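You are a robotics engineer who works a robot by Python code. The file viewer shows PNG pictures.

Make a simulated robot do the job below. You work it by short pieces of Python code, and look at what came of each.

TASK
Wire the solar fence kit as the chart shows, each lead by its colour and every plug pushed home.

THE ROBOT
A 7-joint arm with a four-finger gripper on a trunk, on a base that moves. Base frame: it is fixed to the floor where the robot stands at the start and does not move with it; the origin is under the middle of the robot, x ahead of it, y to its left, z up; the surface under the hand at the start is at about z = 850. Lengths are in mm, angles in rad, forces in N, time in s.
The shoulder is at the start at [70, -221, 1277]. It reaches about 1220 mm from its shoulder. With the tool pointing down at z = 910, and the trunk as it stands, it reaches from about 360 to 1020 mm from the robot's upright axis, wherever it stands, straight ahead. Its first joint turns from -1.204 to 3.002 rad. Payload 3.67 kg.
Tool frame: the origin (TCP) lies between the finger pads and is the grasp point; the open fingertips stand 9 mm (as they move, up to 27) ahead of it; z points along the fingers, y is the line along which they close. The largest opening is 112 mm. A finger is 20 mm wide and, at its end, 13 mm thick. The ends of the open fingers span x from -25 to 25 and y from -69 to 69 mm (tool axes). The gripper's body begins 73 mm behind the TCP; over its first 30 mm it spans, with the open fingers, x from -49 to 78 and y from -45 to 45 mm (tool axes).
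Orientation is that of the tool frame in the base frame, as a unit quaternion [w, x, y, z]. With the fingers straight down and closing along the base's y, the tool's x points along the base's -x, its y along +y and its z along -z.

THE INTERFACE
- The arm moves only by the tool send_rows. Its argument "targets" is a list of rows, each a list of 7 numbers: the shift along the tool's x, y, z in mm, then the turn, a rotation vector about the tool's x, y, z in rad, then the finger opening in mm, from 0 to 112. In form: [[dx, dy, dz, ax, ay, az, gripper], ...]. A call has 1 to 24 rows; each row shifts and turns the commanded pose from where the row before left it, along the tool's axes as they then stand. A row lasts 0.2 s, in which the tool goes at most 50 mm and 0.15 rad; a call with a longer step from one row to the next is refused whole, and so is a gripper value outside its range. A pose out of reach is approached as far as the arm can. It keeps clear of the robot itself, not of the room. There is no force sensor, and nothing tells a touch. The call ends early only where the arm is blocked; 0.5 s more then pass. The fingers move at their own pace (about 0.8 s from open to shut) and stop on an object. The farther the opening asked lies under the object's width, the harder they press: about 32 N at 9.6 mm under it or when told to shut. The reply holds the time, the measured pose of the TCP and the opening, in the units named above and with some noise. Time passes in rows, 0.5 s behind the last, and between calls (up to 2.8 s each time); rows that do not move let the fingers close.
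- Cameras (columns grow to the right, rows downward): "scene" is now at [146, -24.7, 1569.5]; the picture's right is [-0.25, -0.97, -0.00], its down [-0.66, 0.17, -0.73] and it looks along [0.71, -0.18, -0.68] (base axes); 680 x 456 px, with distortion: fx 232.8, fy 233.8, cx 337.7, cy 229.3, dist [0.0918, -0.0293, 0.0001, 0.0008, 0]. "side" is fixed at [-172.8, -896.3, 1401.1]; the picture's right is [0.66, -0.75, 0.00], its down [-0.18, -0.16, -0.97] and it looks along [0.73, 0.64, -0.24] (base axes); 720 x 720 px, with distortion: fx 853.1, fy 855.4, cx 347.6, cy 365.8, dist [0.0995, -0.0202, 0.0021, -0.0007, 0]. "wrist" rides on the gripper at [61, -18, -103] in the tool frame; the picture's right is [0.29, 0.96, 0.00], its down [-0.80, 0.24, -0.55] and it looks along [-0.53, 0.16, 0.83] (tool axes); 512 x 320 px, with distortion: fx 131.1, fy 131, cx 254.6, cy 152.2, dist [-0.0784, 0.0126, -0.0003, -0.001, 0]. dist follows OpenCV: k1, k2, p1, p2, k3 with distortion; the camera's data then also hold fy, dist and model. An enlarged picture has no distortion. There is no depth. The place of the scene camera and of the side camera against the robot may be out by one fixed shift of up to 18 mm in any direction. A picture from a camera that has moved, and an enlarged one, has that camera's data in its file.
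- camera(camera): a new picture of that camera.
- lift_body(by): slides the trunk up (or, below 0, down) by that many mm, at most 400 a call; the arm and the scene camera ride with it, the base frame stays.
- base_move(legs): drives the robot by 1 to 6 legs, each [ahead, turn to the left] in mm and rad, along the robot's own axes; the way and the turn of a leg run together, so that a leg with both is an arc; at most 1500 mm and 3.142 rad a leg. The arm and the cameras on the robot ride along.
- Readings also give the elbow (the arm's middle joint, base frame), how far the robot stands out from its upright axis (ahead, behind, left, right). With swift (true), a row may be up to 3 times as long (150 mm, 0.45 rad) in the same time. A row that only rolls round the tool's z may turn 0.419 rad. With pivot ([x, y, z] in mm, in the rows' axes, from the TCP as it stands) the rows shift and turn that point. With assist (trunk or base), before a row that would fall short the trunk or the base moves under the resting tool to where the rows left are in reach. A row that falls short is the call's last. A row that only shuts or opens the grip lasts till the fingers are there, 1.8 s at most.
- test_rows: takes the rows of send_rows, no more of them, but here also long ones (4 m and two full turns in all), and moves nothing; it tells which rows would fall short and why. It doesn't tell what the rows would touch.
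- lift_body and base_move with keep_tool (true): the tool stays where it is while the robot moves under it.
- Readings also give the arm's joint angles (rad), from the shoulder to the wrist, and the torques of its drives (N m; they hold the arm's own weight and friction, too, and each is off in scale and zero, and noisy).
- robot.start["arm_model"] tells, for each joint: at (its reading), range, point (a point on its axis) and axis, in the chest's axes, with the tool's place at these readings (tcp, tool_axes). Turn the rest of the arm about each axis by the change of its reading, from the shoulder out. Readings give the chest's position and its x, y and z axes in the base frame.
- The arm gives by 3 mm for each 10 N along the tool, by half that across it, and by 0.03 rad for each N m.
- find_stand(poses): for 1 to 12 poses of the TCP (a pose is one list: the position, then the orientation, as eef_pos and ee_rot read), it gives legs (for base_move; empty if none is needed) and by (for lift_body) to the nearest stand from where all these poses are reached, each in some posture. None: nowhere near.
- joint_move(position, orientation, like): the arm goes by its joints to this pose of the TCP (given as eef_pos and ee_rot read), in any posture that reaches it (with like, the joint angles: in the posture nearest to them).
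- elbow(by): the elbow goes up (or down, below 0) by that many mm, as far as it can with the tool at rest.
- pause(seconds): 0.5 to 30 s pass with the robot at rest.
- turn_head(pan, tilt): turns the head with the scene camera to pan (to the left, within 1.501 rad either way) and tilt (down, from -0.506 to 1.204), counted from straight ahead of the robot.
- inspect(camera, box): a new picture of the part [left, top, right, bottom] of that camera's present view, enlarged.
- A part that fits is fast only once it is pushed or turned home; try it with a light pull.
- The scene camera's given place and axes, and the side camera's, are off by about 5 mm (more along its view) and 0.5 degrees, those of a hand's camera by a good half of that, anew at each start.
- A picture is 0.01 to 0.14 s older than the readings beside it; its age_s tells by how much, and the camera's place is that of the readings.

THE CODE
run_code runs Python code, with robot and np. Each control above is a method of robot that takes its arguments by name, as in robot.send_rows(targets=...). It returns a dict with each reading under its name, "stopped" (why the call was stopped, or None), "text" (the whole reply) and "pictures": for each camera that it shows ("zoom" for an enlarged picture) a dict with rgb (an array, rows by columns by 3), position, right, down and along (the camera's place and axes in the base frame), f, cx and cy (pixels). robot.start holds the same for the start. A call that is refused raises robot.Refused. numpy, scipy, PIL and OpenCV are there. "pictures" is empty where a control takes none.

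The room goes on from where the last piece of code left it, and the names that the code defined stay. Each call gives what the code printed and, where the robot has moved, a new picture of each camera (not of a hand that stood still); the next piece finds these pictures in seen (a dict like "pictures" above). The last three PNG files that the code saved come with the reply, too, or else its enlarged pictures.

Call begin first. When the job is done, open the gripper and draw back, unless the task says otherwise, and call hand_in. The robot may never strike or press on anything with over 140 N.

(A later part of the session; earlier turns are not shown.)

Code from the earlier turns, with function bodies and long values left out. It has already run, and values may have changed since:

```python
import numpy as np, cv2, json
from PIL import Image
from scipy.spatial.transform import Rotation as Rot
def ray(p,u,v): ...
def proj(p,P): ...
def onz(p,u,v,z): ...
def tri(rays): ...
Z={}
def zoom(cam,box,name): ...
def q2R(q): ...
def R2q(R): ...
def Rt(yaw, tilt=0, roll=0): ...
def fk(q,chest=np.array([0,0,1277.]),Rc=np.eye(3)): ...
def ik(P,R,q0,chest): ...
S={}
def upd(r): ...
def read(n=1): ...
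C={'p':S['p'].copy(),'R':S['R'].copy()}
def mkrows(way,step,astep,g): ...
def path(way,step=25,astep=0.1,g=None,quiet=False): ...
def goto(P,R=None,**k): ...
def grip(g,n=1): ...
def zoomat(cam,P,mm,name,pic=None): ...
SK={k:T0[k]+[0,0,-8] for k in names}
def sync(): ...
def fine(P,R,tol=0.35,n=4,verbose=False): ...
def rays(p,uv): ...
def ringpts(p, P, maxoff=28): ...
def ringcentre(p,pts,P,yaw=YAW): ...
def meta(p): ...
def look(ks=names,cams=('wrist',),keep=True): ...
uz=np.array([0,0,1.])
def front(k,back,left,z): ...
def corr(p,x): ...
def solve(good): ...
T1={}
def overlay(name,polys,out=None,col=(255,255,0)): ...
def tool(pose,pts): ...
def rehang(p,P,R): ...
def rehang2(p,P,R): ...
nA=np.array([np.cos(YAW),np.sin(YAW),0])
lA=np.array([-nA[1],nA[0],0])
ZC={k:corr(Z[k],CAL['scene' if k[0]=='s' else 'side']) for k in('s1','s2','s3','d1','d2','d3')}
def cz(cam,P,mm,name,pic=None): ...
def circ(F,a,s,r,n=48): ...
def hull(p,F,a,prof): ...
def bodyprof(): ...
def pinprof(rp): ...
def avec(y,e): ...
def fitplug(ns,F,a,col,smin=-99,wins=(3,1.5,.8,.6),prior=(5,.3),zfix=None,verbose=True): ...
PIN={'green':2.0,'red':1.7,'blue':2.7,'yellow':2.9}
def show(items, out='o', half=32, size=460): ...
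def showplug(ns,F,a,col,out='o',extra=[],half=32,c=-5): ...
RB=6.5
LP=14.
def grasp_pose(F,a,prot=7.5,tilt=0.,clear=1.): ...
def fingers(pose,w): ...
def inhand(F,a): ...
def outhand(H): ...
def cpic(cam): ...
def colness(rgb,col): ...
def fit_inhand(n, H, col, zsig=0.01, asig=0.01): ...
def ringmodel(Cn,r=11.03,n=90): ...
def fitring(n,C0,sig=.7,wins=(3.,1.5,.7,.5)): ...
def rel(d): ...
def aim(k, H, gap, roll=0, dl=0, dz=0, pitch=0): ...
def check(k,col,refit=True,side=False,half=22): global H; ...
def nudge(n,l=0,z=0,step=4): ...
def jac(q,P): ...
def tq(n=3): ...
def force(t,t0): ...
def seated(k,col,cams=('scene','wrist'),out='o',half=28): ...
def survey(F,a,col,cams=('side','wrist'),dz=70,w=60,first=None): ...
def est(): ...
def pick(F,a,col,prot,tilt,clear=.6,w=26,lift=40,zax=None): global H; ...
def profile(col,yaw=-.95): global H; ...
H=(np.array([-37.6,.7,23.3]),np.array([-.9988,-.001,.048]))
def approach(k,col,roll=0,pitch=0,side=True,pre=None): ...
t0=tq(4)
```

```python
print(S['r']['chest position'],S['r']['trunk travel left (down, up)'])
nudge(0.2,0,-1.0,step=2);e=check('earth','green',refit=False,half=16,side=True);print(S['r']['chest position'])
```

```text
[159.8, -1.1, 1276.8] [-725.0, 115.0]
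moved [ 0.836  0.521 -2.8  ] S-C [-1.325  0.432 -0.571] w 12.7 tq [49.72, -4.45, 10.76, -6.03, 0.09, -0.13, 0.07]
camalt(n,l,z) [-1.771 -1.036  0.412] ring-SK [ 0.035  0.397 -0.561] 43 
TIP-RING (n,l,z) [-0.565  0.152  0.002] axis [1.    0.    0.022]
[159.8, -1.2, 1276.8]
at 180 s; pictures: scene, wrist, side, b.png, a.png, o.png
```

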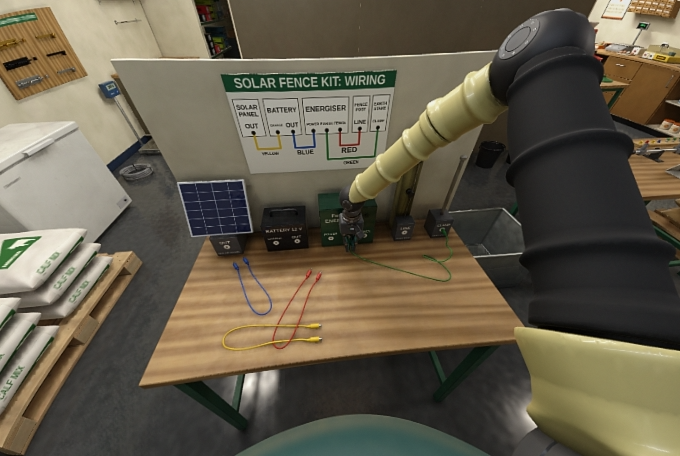

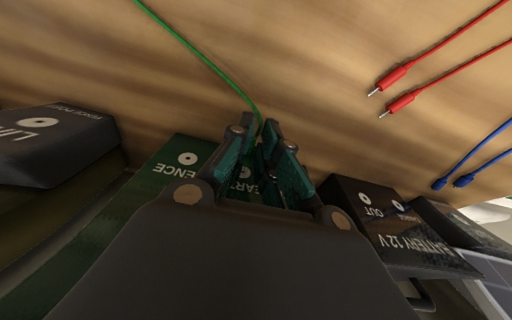

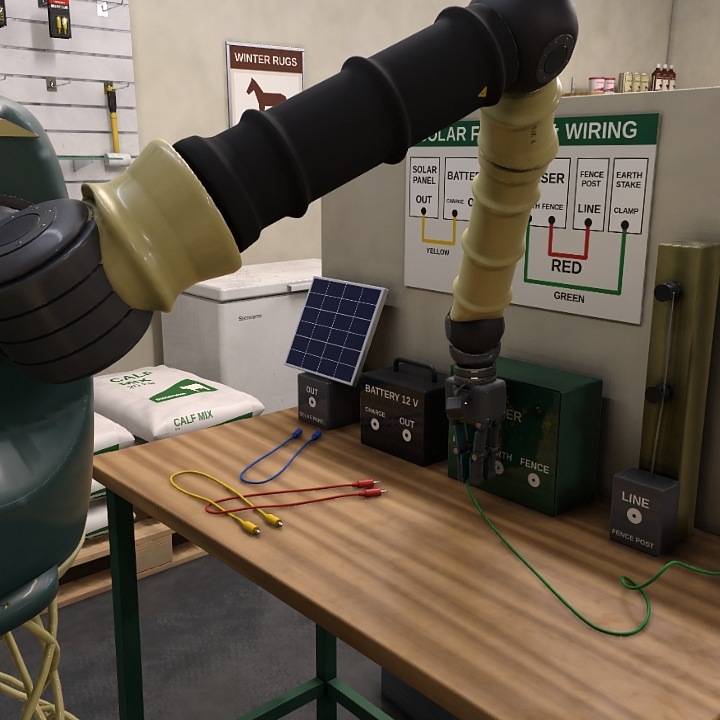

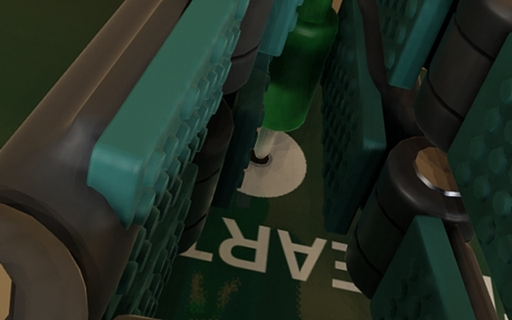

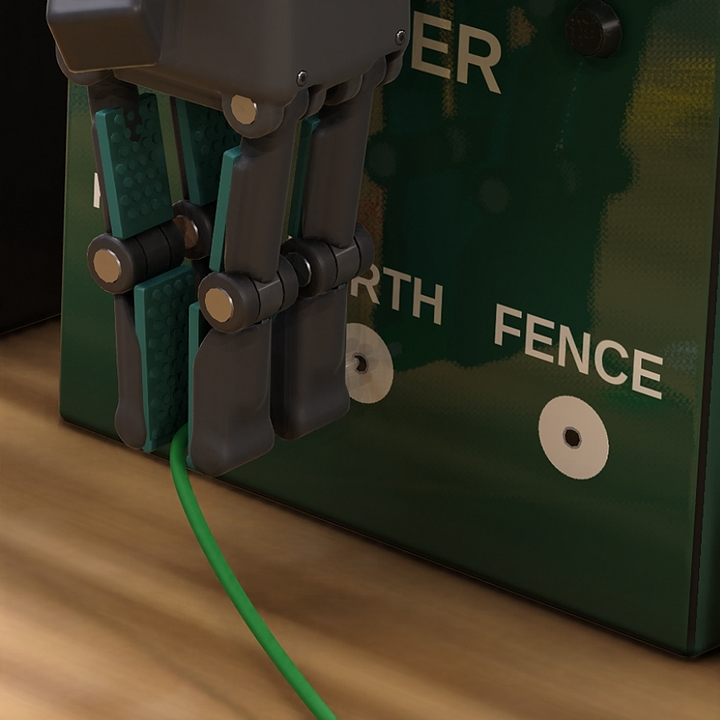

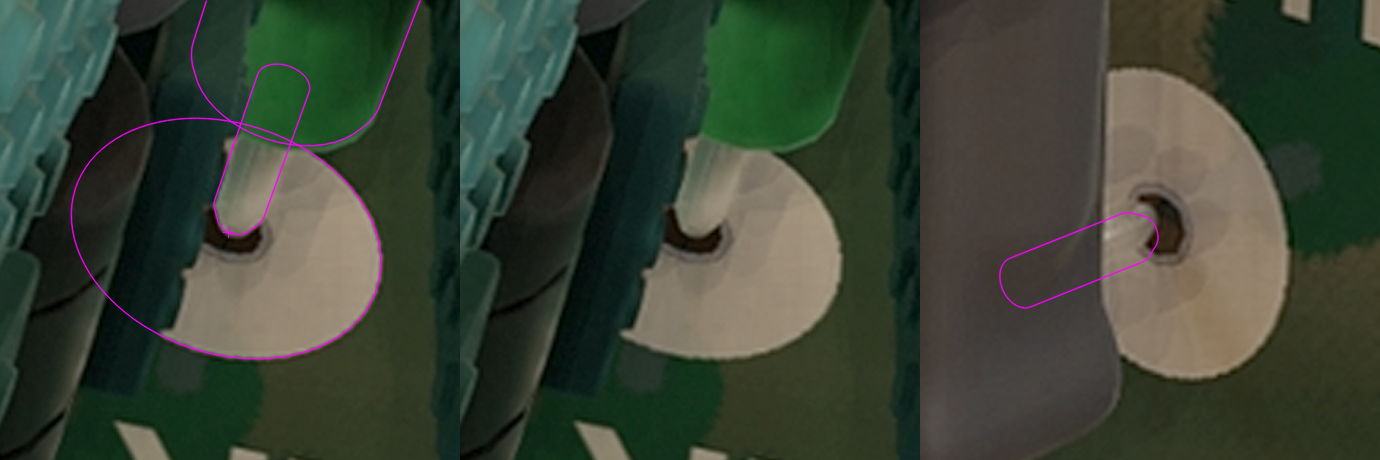

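```python
nudge(5.5,-.1,-.3,step=1.5);print(force(tq(2),t0));e=check('earth','green',refit=False,half=16,side=True);Image.open('o.png').save('o1.png')
f=force(tq(1),t0)[0]
if f[0]<8:
    nudge(4.3,0,0,step=1.5);print(force(tq(3),t0));e=check('earth','green',refit=False,half=16,side=True)
```

```text
moved [ 5.005 -0.408  0.6  ] S-C [-1.82   0.124  0.329] w 12.7 tq [50.88, -5.33, 11.38, -7.56, -0.2, 0.72, 0.06]
(array([ 2.999,  1.7  , -0.006]), array([-0.103, -0.168,  0.194,  0.114, -0.065, -0.024, -0.03 ]))
camalt(n,l,z) [-0.06  -0.878 -0.172] ring-SK [ 0.024 -0.27   0.771] 38 
TIP-RING (n,l,z) [ 4.497  0.162 -0.618] axis [ 1.    -0.004  0.024]
moved [3.042 0.629 0.2  ] S-C [-3.077  0.753  0.529] w 12.7 tq [50.73, -5.45, 11.23, -7.54, -0.37, 0.68, 0.14]
(array([3.157, 1.339, 0.753]), array([-0.14 ,  0.133,  0.249,  0.117, -0.08 , -0.036, -0.077]))
camalt(n,l,z) [ 0.456 -0.959 -0.787] ring-SK [-0.123  0.522  0.758] 34 
TIP-RING (n,l,z) [ 7.642  0.144 -0.517] axis [ 1.    -0.002  0.022]
at 184 s; pictures: scene, wrist, side, b.png, a.png, o.png
```

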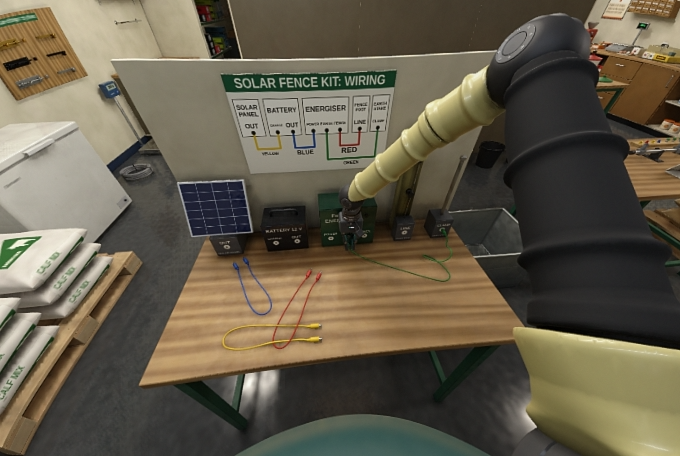

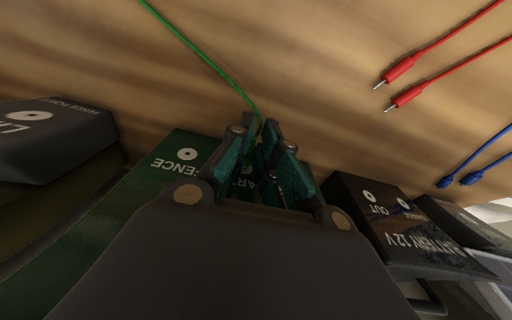

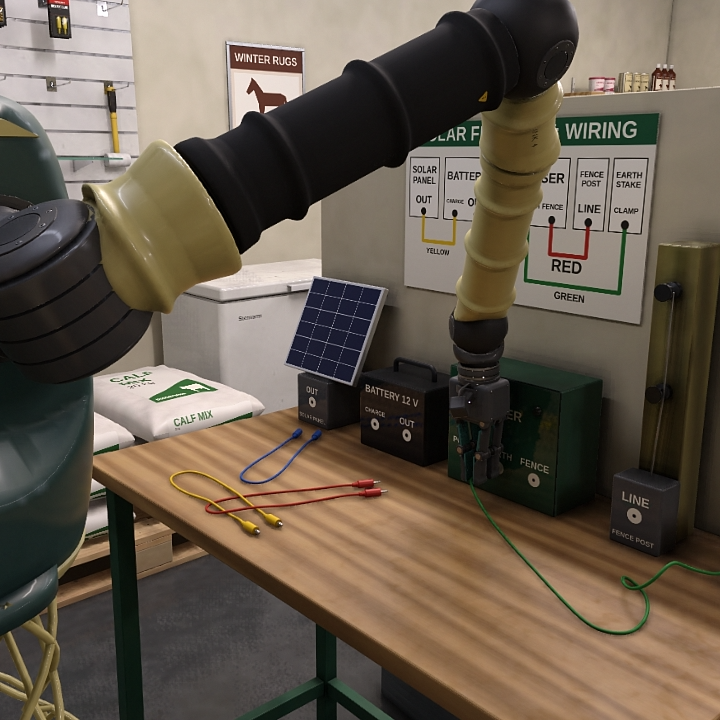

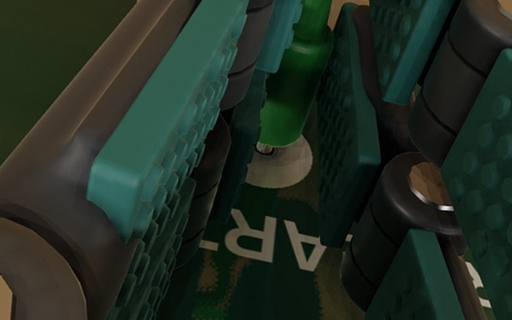

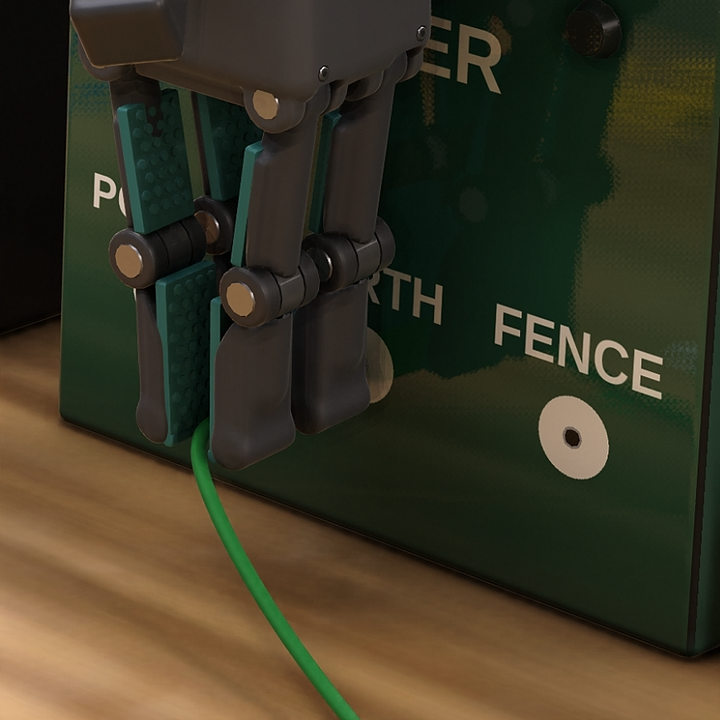

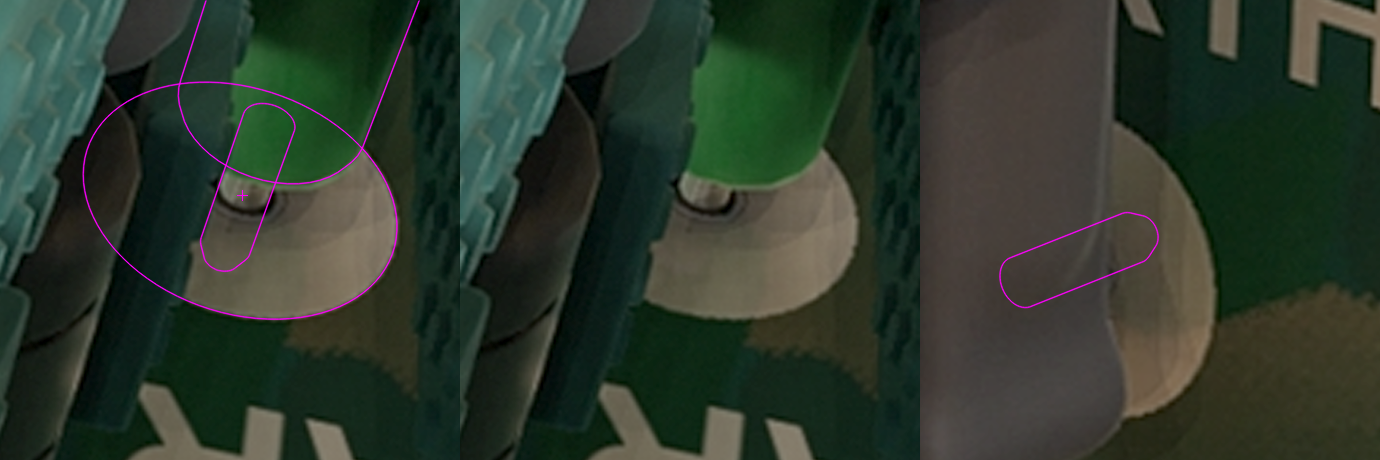

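```python
nudge(-1.0,0,0,step=1)
Fc=C['p']+C['R']@H[0]          # front of the plug, in commanded terms
grip(21,2);read(1)
Rn=Rot.from_rotvec(-lA*(0.2-np.arcsin(C['R'][:,2]@nA))).as_matrix()@C['R']
Pn=Fc-38*nA+17.6*uz;Pn+=lA*((C['p']-Pn)@lA);print(rel(Pn-C['p']),Rn[:,2]@nA)
goto(Pn,Rn,step=2,astep=.03);read(1)
cz('wrist',SK['earth']-15*nA,30,'b');cz('side',SK['earth']-25*nA,50,'a')
Cn,n=fitring('b',SK['earth']);F1,a1=fitplug('b',Cn-6*nA,nA,'green',prior=(1.5,.02));print(rel(F1-Cn),rel(a1),n,inhand(F1,a1))
showplug('ba',F1,a1,'green',extra=[ringmodel(Cn)])
```

```text
moved [-0.014  0.099 -0.1  ] S-C [-2.091  0.852  0.429] w 12.7 tq [49.92, -4.78, 12.51, -6.16, 0.11, 0.51, -0.15]
w 20.7
[ 1.199 -0.    -2.895] 0.19866933045689714
at [ 927.8 -220.5  916.3] err [-1.54   0.001 -0.477] [-0.002  0.001 -0.002] w 20.7 q [2.168, 0.312, 0.304, 1.82, -1.234, -0.457, 1.166] chest [160.1, -1.5, 1276.7]
fit F [ 964.16 -225.47  900.17] yaw,el [-0.169  0.124] grow 0.11 n {'b': 66} med 0.09
[-6.44  -0.171 -0.089] [ 0.992 -0.029  0.123] 25 (array([-33.254,   0.039,  23.468]), array([-0.997, -0.028,  0.075]))
at 188 s; pictures: scene, wrist, side, b.png, a.png, o.png
```

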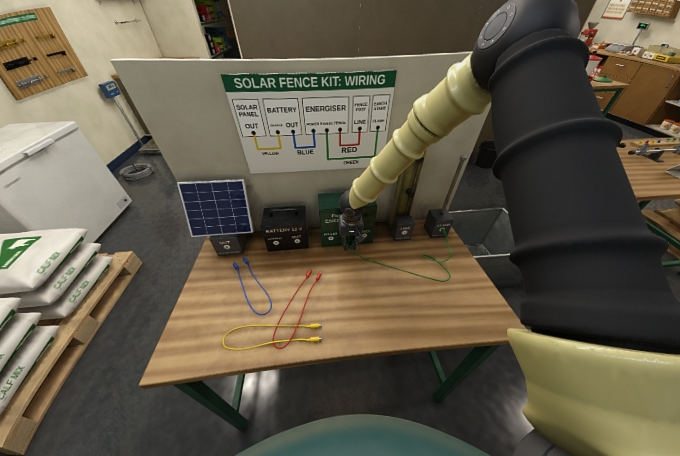

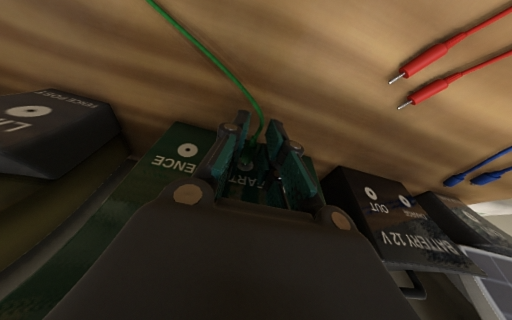

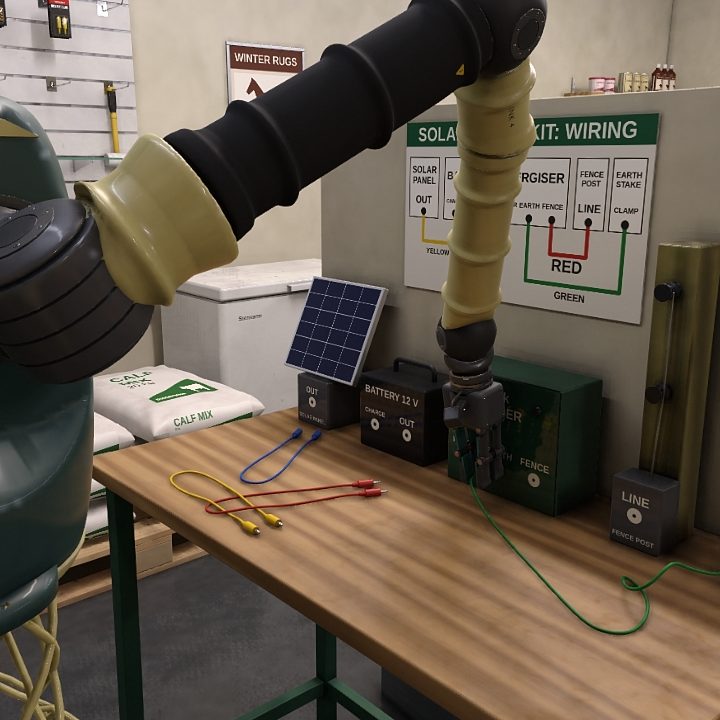

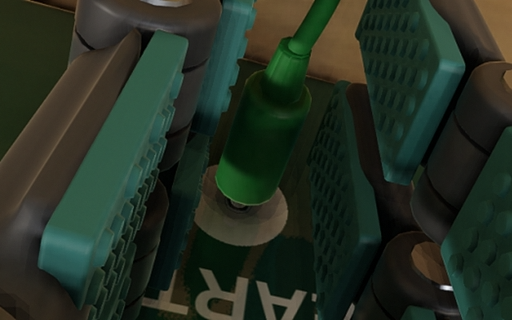

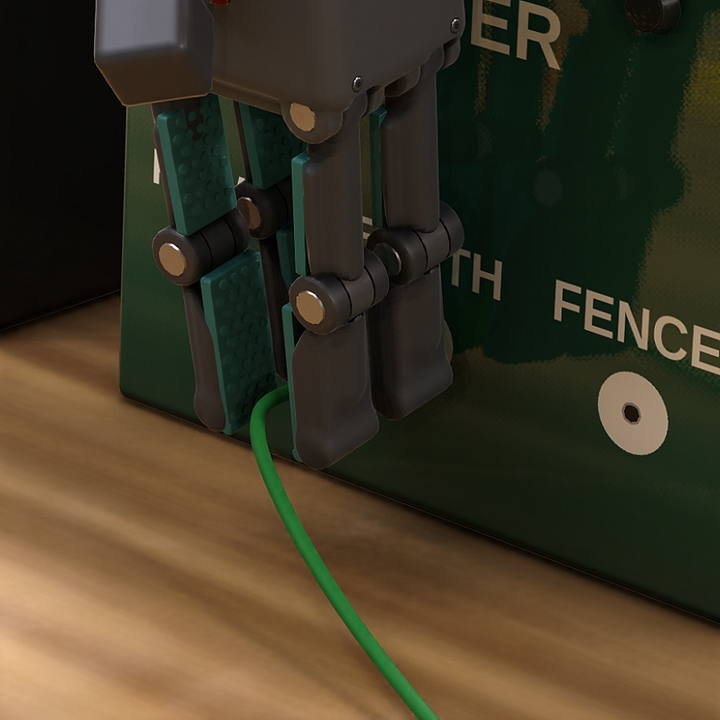

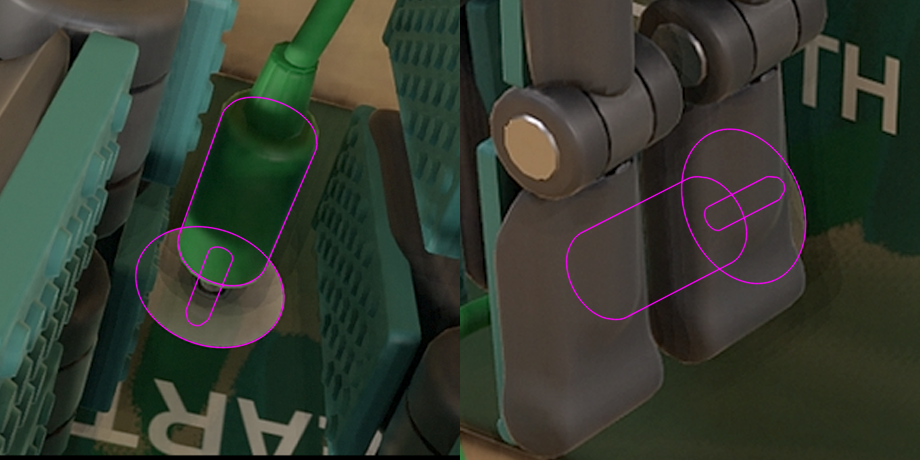

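```python
LB=26.
def bodyprof(): return [(0,RB-1.0),(-.3,RB-.3),(-1.0,RB),(-23,RB),(-25.2,RB-.3),(-LB,RB-1.1)]
F1,a1=fitplug('b',Cn-6*nA,nA,'green',prior=(1.5,.05));print(rel(F1-Cn),rel(a1))
t0=tq(3)
grip(16);grip(0,2);read(1)
H=(inhand(F1,nA)[0],S['R'].T@nA);H[0][1]=.6
print('F at close',force(tq(2),t0)[0],H)
def depth(k): 
    F,a=outhand(H);return rel(F+LP*a-SK[k]+(est()-S['p']))
def pushhome(k,fmax=19,n=8,first=3):
    for i in range(n):
        goto(C['p']+(first if i==0 else 2)*nA-.1*uz,None,step=1,quiet=True);f,res=force(tq(2),t0);d=depth(k);print('depth',d.round(1),'F',f.round(1),'res',res.round(1),S['w'])
        if f[0]>fmax or np.linalg.norm(f[1:])>14: break
    return f
print(depth('earth'));f=pushhome('earth');e=check('earth','green',refit=False,half=16)
```

```text
fit F [ 964.38 -225.37  899.58] yaw,el [-0.149  0.015] grow 0.07 n {'b': 72} med 0.08
[-6.239 -0.048 -0.679] [ 1.    -0.009  0.015]
w 15.5
w 12.8
F at close [2.193 0.965 1.755] (array([-32.751,   0.6  ,  24.148]), array([-0.981,  0.003,  0.192]))
[ 7.089  0.426 -0.405]
depth [ 6.7 -0.1 -0.1] F [ 3.4 -0.7  0.8] res [-0.1  0.5  0.1  0.  -0.  -0.  -0. ] 12.8
depth [ 8.1  0.2 -1.2] F [ 7.5  0.6 -0.9] res [ 0.3  0.3 -0.3  0.3 -0.1  0.  -0. ] 12.8
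depth [ 8.3  0.4 -0.6] F [8.3 1.3 0.2] res [ 0.2  0.1 -0.2  0.3 -0.1  0.  -0. ] 12.8
depth [ 9.2  0.7 -1.1] F [11.3  0.8  0.1] res [ 0.2  0.1 -0.1  0.2 -0.1 -0.  -0.1] 12.8
depth [13.3  0.7 -0.8] F [10.3  0.8 -2.4] res [-0.  -0.4 -0.  -0.1  0.   0.   0. ] 12.8
depth [13.7 -0.2 -1. ] F [14.7  0.3 -1.8] res [ 0.1  0.2  0.   0.3 -0.1  0.   0. ] 12.8
depth [13.8 -0.3 -1. ] F [19.9  0.8 -4.4] res [ 0.2  0.6  0.   0.7 -0.3  0.  -0. ] 12.8
camalt(n,l,z) [-0.675 -1.553 -0.822] ring-SK [ 0.084 -0.057  0.858] 13 
TIP-RING (n,l,z) [14.083  0.489 -1.434] axis [1.    0.004 0.   ]
at 200 s; pictures: scene, wrist, side, b.png, o.png
```

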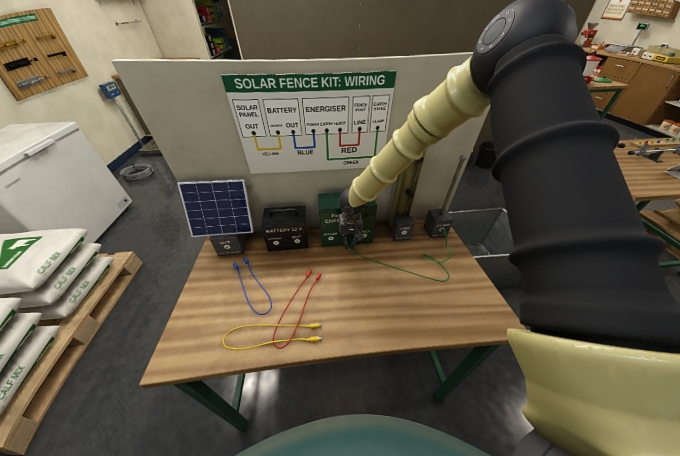

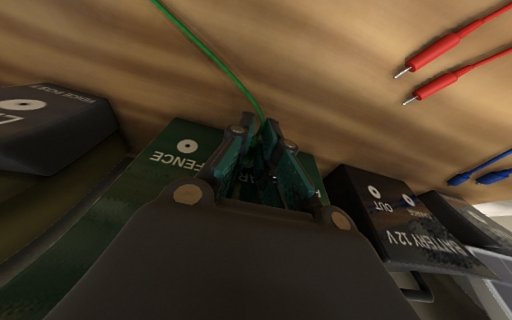

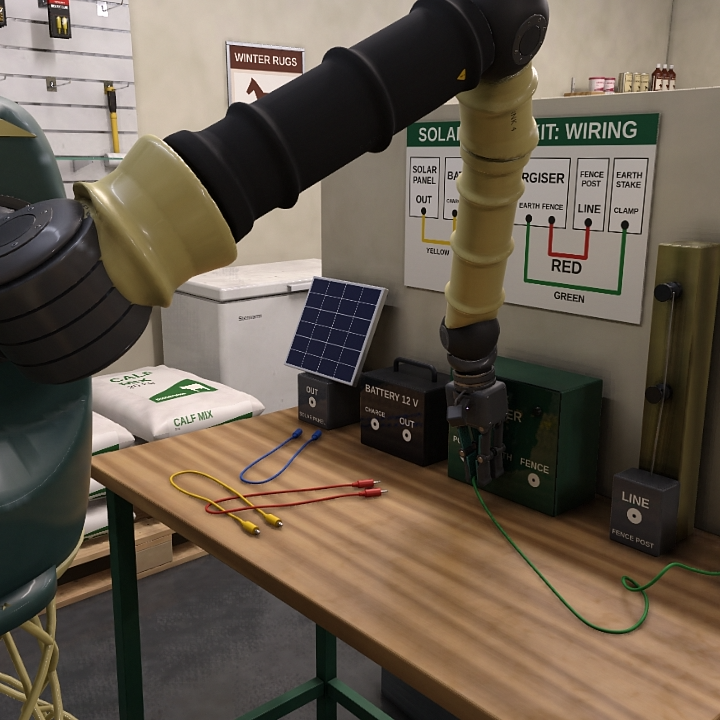

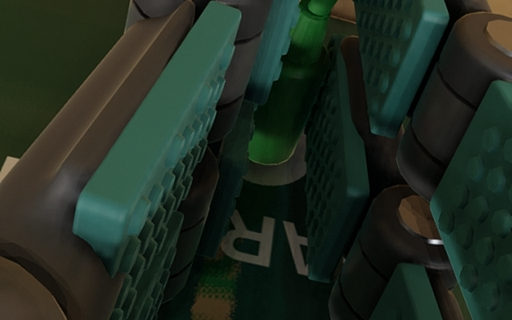

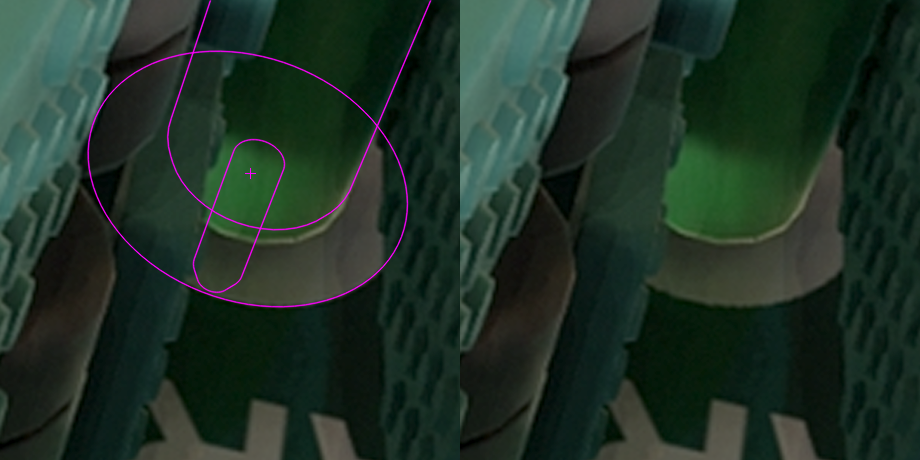

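```python
def letgo(k,col,f,cams=('side','wrist'),w=28):
    goto(C['p']-(f[0]/2.6+2.2)*nA+.4*uz,None,step=2,quiet=True);f=force(tq(2),t0)[0];print('pull',f.round(1),depth(k).round(1))
    goto(C['p']-f[0]/2.6*nA,None,step=1,quiet=True)
    grip(w,2);up=-C['R'][:,2]
    path([(C['p']-4*nA+28*up,None),(C['p']-30*nA+75*up,None)],step=10);read(1)
    seated(k,col,cams)
letgo('earth','green',f)
```

```text
pull [-3.6  1.9  1.6] [13.8 -0.  -0.6]
w 27.8
at [ 889.4 -213.4  987.8] err [-1.929  1.768 -2.182] [-0.006 -0.    -0.001] w 27.8 q [2.321, 0.333, 0.307, 1.955, -1.216, -0.501, 1.183] chest [159.1, -2.0, 1275.8]
at 206 s; pictures: scene, wrist, side, v_side.png, v_wrist.png, o.png
```

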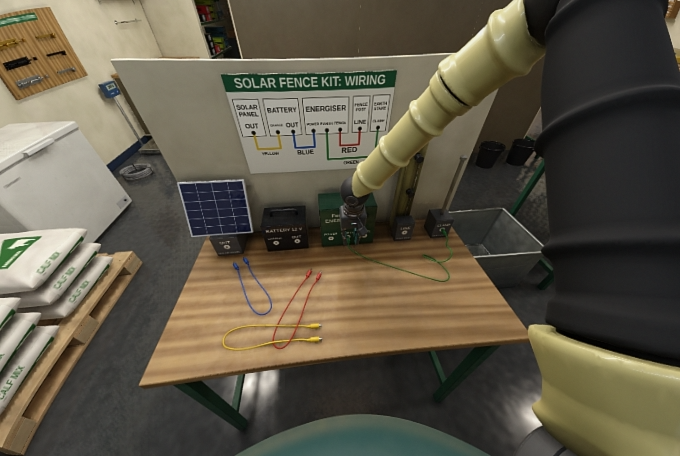

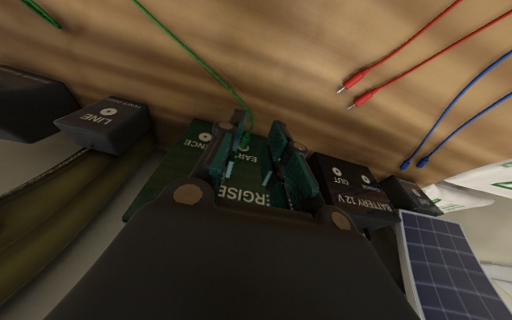

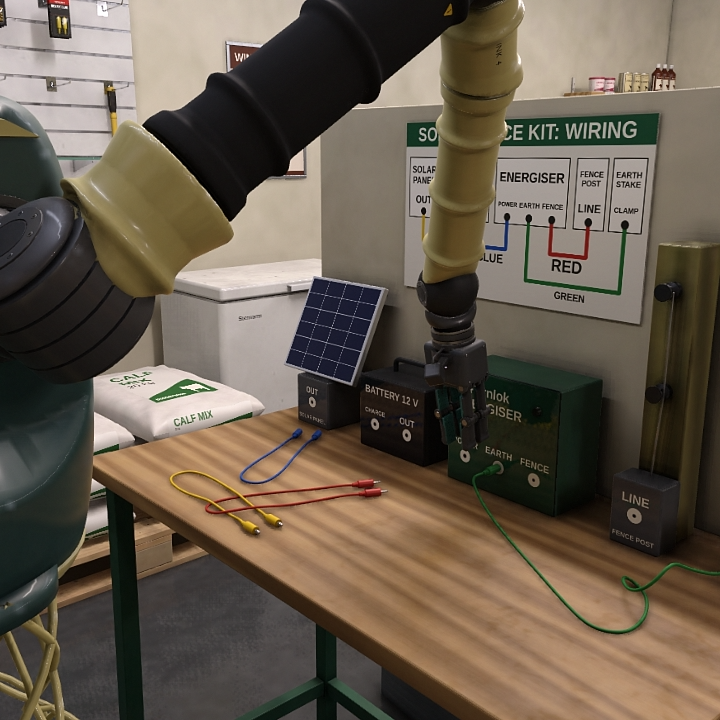

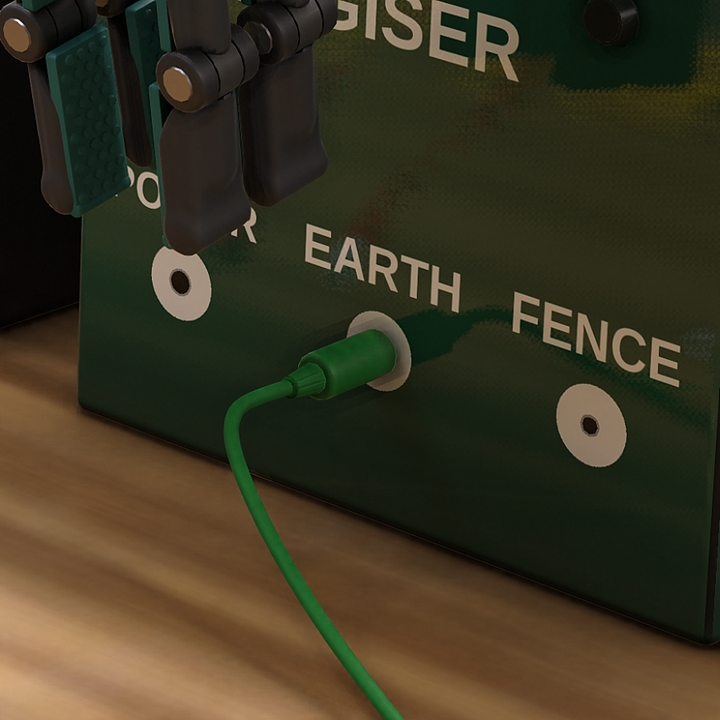

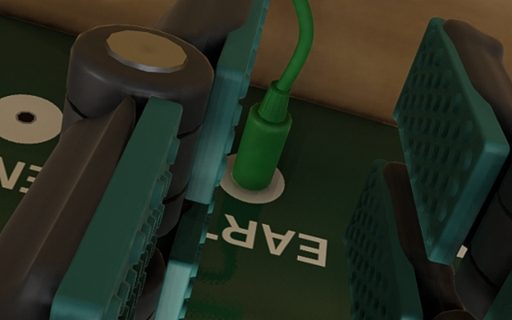

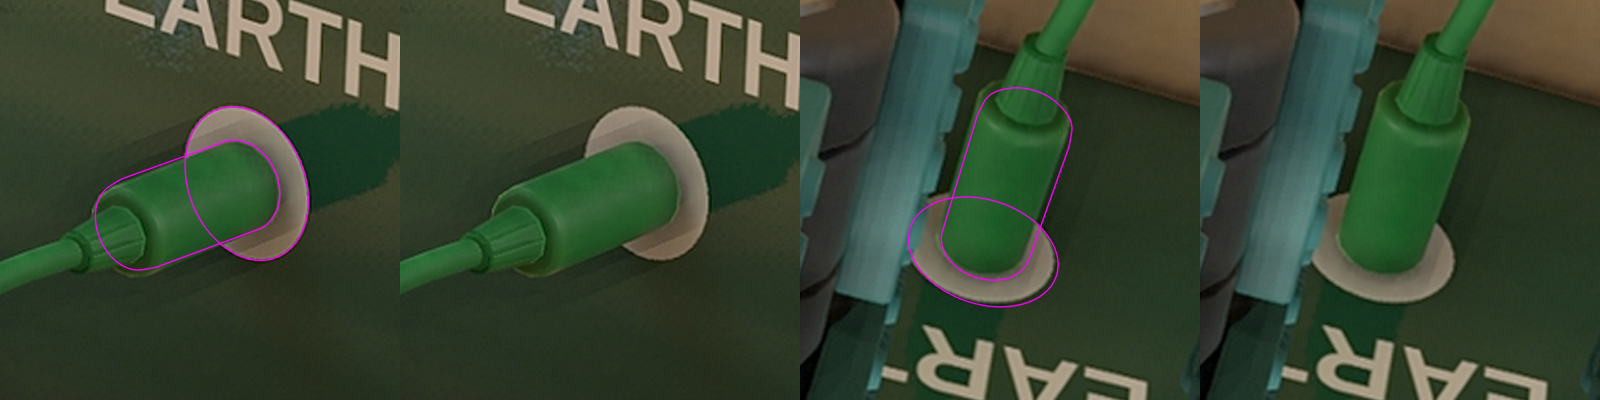

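```python
pts={'red':[(458,46),(420,90),(365,160),(315,240),(293,295),(298,328),(325,340),(355,327),(385,290),(420,225),(450,150),(475,95),(506,60)],
'yel':[(459,250),(400,248),(310,245),(200,245),(110,256),(65,285),(56,315),(90,337),(170,336),(280,315),(380,308),(457,306)]}
for k,v in pts.items():
    Q=np.array([onz(ZC['s3'],u,w,853) for u,w in v]);print(k,Q[:,:2].round().tolist(),np.linalg.norm(np.diff(Q,axis=0),axis=1).sum())
a=avec(-.55,0);F=T1['red2tip']-14*a
F,a=survey(F,a,'red')
```

```text
red [[843.0, -30.0], [808.0, 2.0], [754.0, 45.0], [697.0, 81.0], [659.0, 97.0], [635.0, 95.0], [623.0, 79.0], [627.0, 61.0], [649.0, 41.0], [692.0, 14.0], [748.0, -12.0], [793.0, -36.0], [821.0, -62.0]] 519.4207602566796
yel [[667.0, -8.0], [677.0, 29.0], [694.0, 84.0], [711.0, 153.0], [717.0, 208.0], [702.0, 235.0], [681.0, 238.0], [660.0, 217.0], [648.0, 170.0], [647.0, 105.0], [637.0, 45.0], [626.0, -1.0]] 525.2306350497183
at [825.5 -68.6 925.2] err [-1.425 -0.037 -0.766] [-0.007 -0.004 -0.001] w 59.5 q [2.194, 0.126, 0.431, 1.932, -0.956, -0.529, 1.6] chest [160.0, -2.3, 1277.0]
fit F [848.25 -82.17 856.33] yaw,el [-0.576  0.032] grow 0.05 n {'a': 80, 'b': 83} med 0.1
fit F [848.24 -82.15 856.34] yaw,el [-0.576  0.038] grow 0.02 n {'a': 59, 'b': 72} med 0.06
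at 208 s; pictures: scene, wrist, side, a.png, b.png, o.png
```

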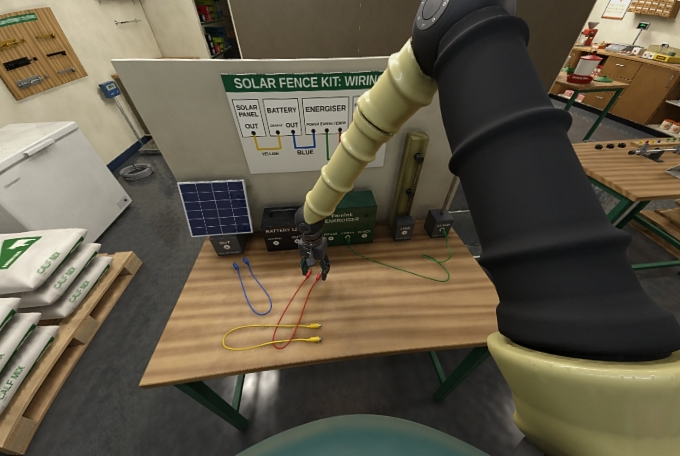

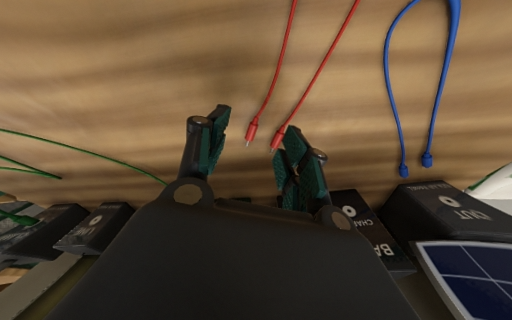

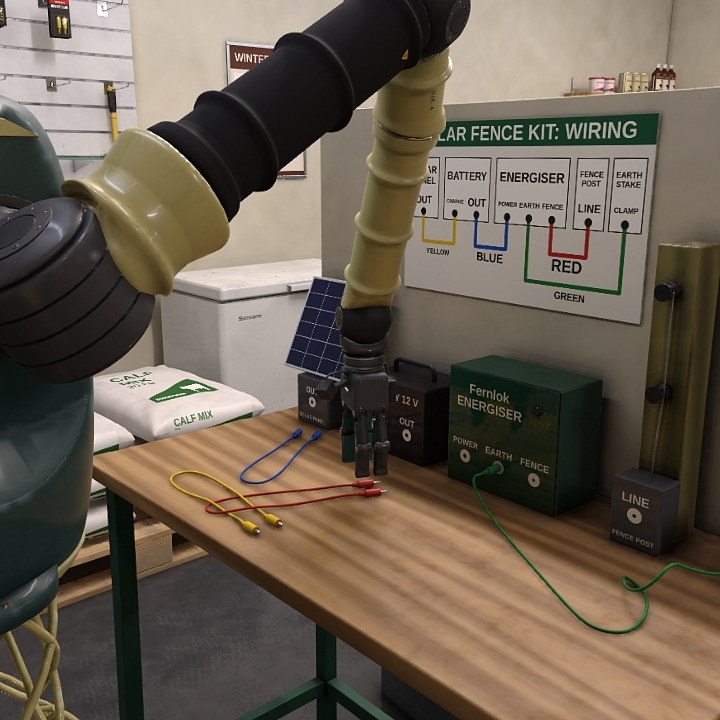

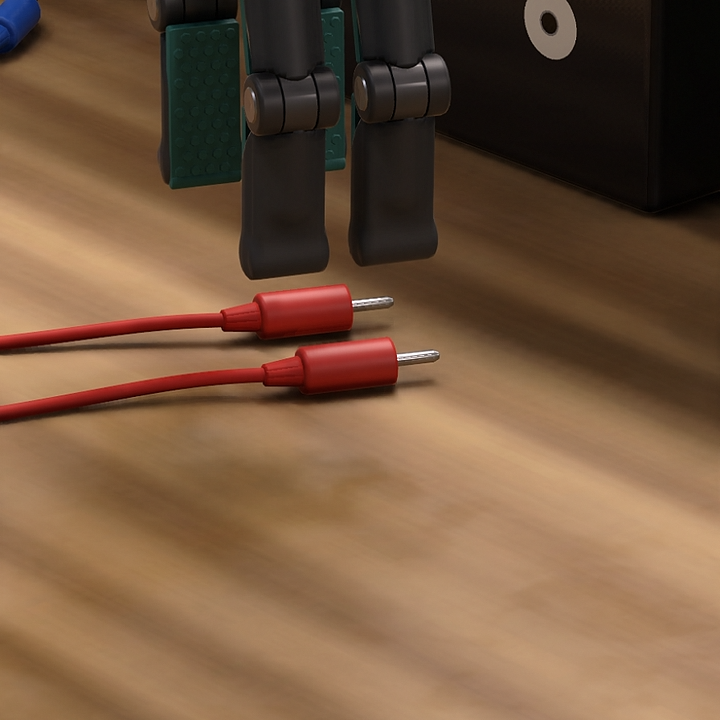

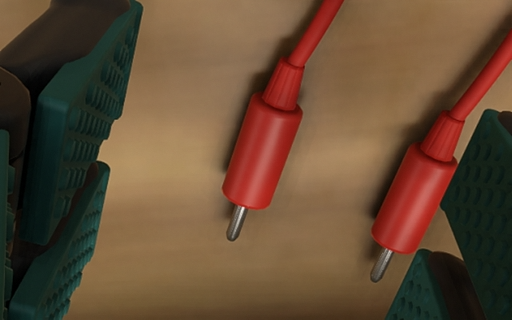

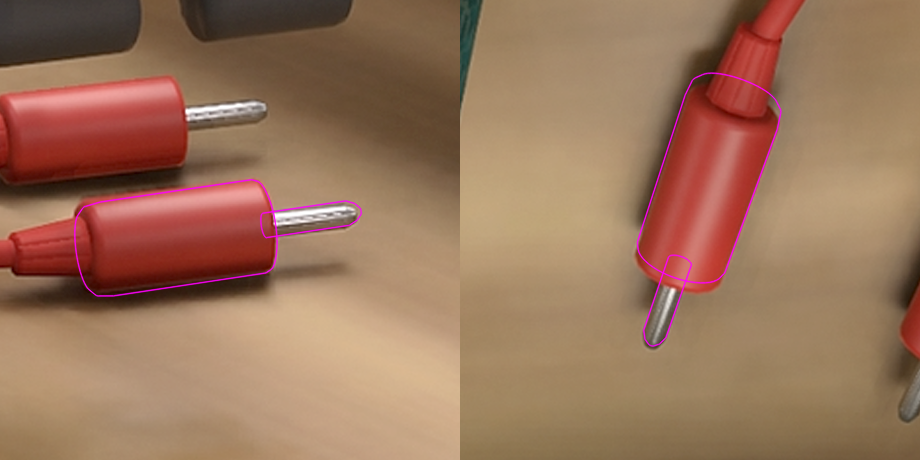

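```python
cz('side',SK['line']+[0,0,150],190,'p1');cz('scene',SK['line']+[0,0,150],190,'p2')
```

```text
at 208 s; pictures: p1.png, p2.png
```

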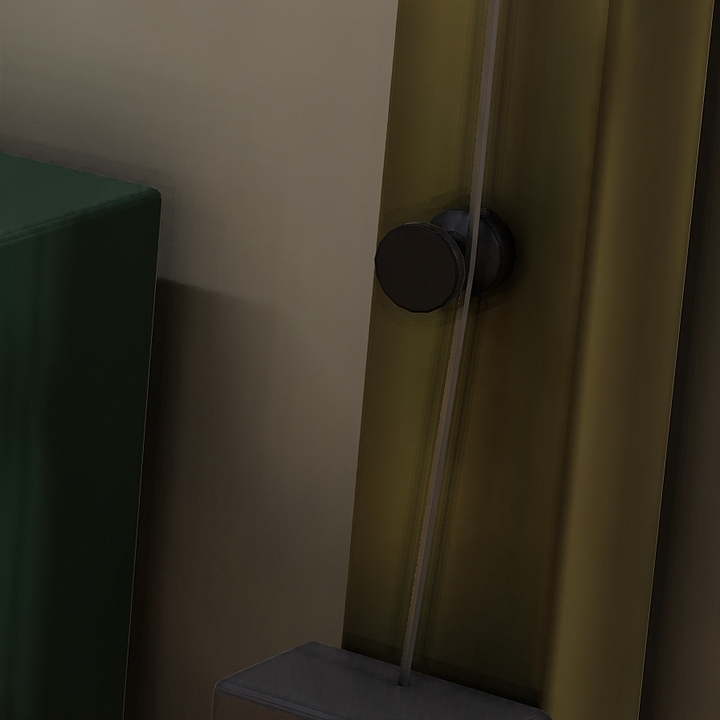

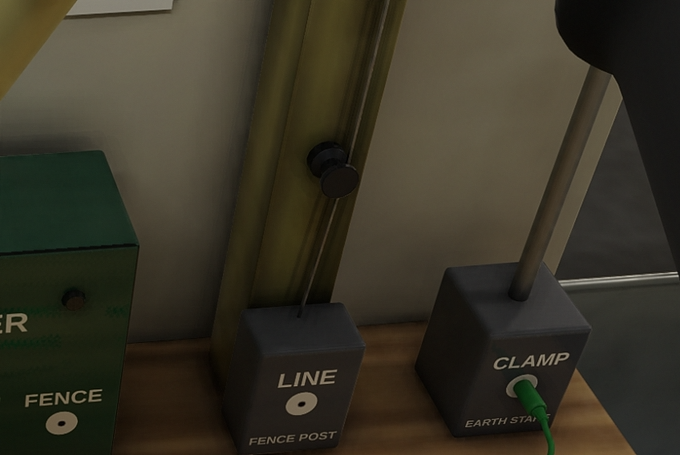

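```python
P,e=tri([ray(Z['p1'],416,268),ray(Z['p2'],340,182)]);print('insulator',rel(P-SK['line']),e)
F[2]=856.1;a=avec(-.576,0)
pick(F,a,'red',9,.03)
```

```text
insulator [ 21.983  -0.008 170.739] [0.16452025581754712, 0.16452025581745322]
fit F [849.34 -81.09 856.5 ] yaw,el [-0.567  0.   ] grow 0.12 n {'b': 77} med 0.06
offsets [-2.506 -0.136 -1.21 ] [-3.887  0.649 -0.822] visual [ 1.098 -0.239  0.   ]
down err [ 2.267 -0.156  1.125] tq [47.97, 3.24, 6.55, -4.55, -0.03, -0.15, 0.11]
w 16.3
w 12.5
fit F [851.04 -79.4  894.76] yaw,el [-0.58  -0.002] grow 0.02 n {'b': 37} med 0.07
w 12.5 H [-34.13    0.45   22.787] (array([-34.405,   0.533,  22.787]), array([-1.   , -0.002,  0.028]))
at 215 s; pictures: scene, wrist, side, b.png, a.png, o.png
```

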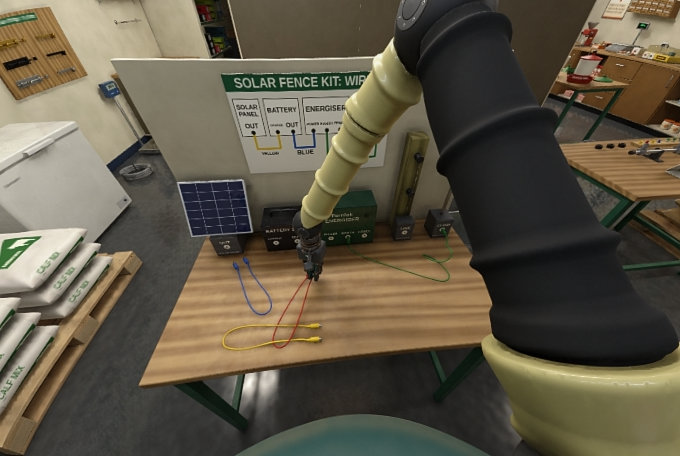

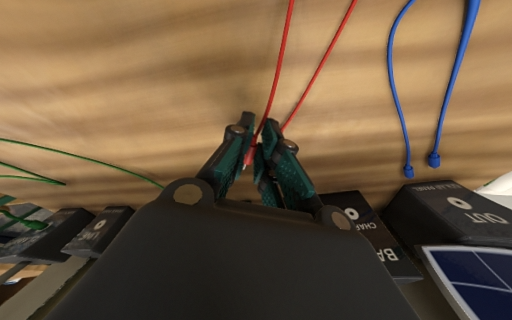

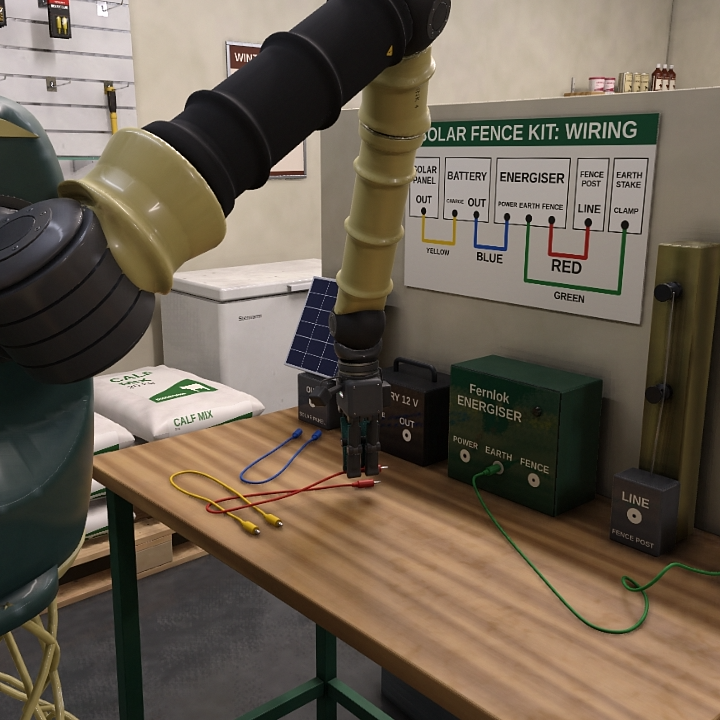

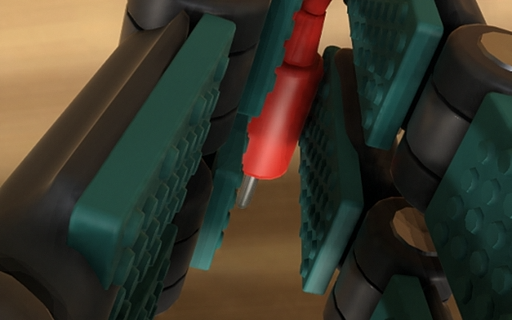

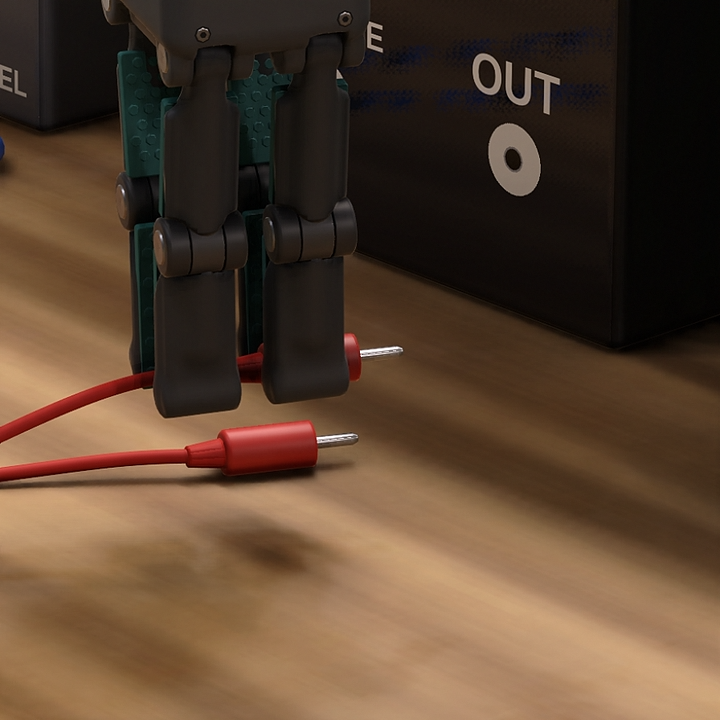

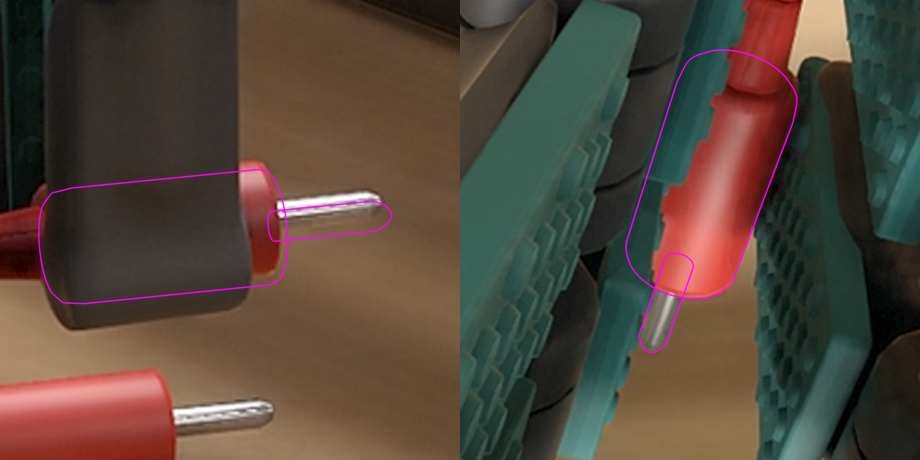

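```python
H1=profile('red');Image.open('o.png').save('o1.png')
way=[(np.array([625+r*np.cos(t),75+r*np.sin(t),z]),Rt(y,.03)) for t,r,z,y in[(-.8,245,950,-.75),(-1.1,240,970,-1.0),(-1.4,240,975,-1.25),(-1.62,240,970,-1.45)]]
rows,_=mkrows(way,100,.5,0);print(robot.test_rows(targets=rows)['text'])
path(way,step=16,astep=.08);cz('scene',[690,0,860],200,'c');cz('side',[660,0,870],170,'a')
```

```text
fit F [849.97 -79.07 895.88] yaw,el [-0.591 -0.01 ] grow 0.05 n {'a': 17, 'b': 38} med 0.09
was (array([-34.405,   0.533,  22.787]), array([-1.   , -0.002,  0.028])) now (array([-32.834,   0.159,  20.954]), array([-0.999, -0.011,  0.035]))
every row is in reach
at [ 611.4 -166.5  971.4] err [-1.796 -1.79   1.4  ] [-0.001 -0.001  0.004] w 12.5 q [2.512, -0.113, 0.129, 2.48, -0.634, -0.03, 2.248] chest [160.1, -0.7, 1277.3]
at 220 s; pictures: scene, wrist, side, o1.png, c.png, a.png
```

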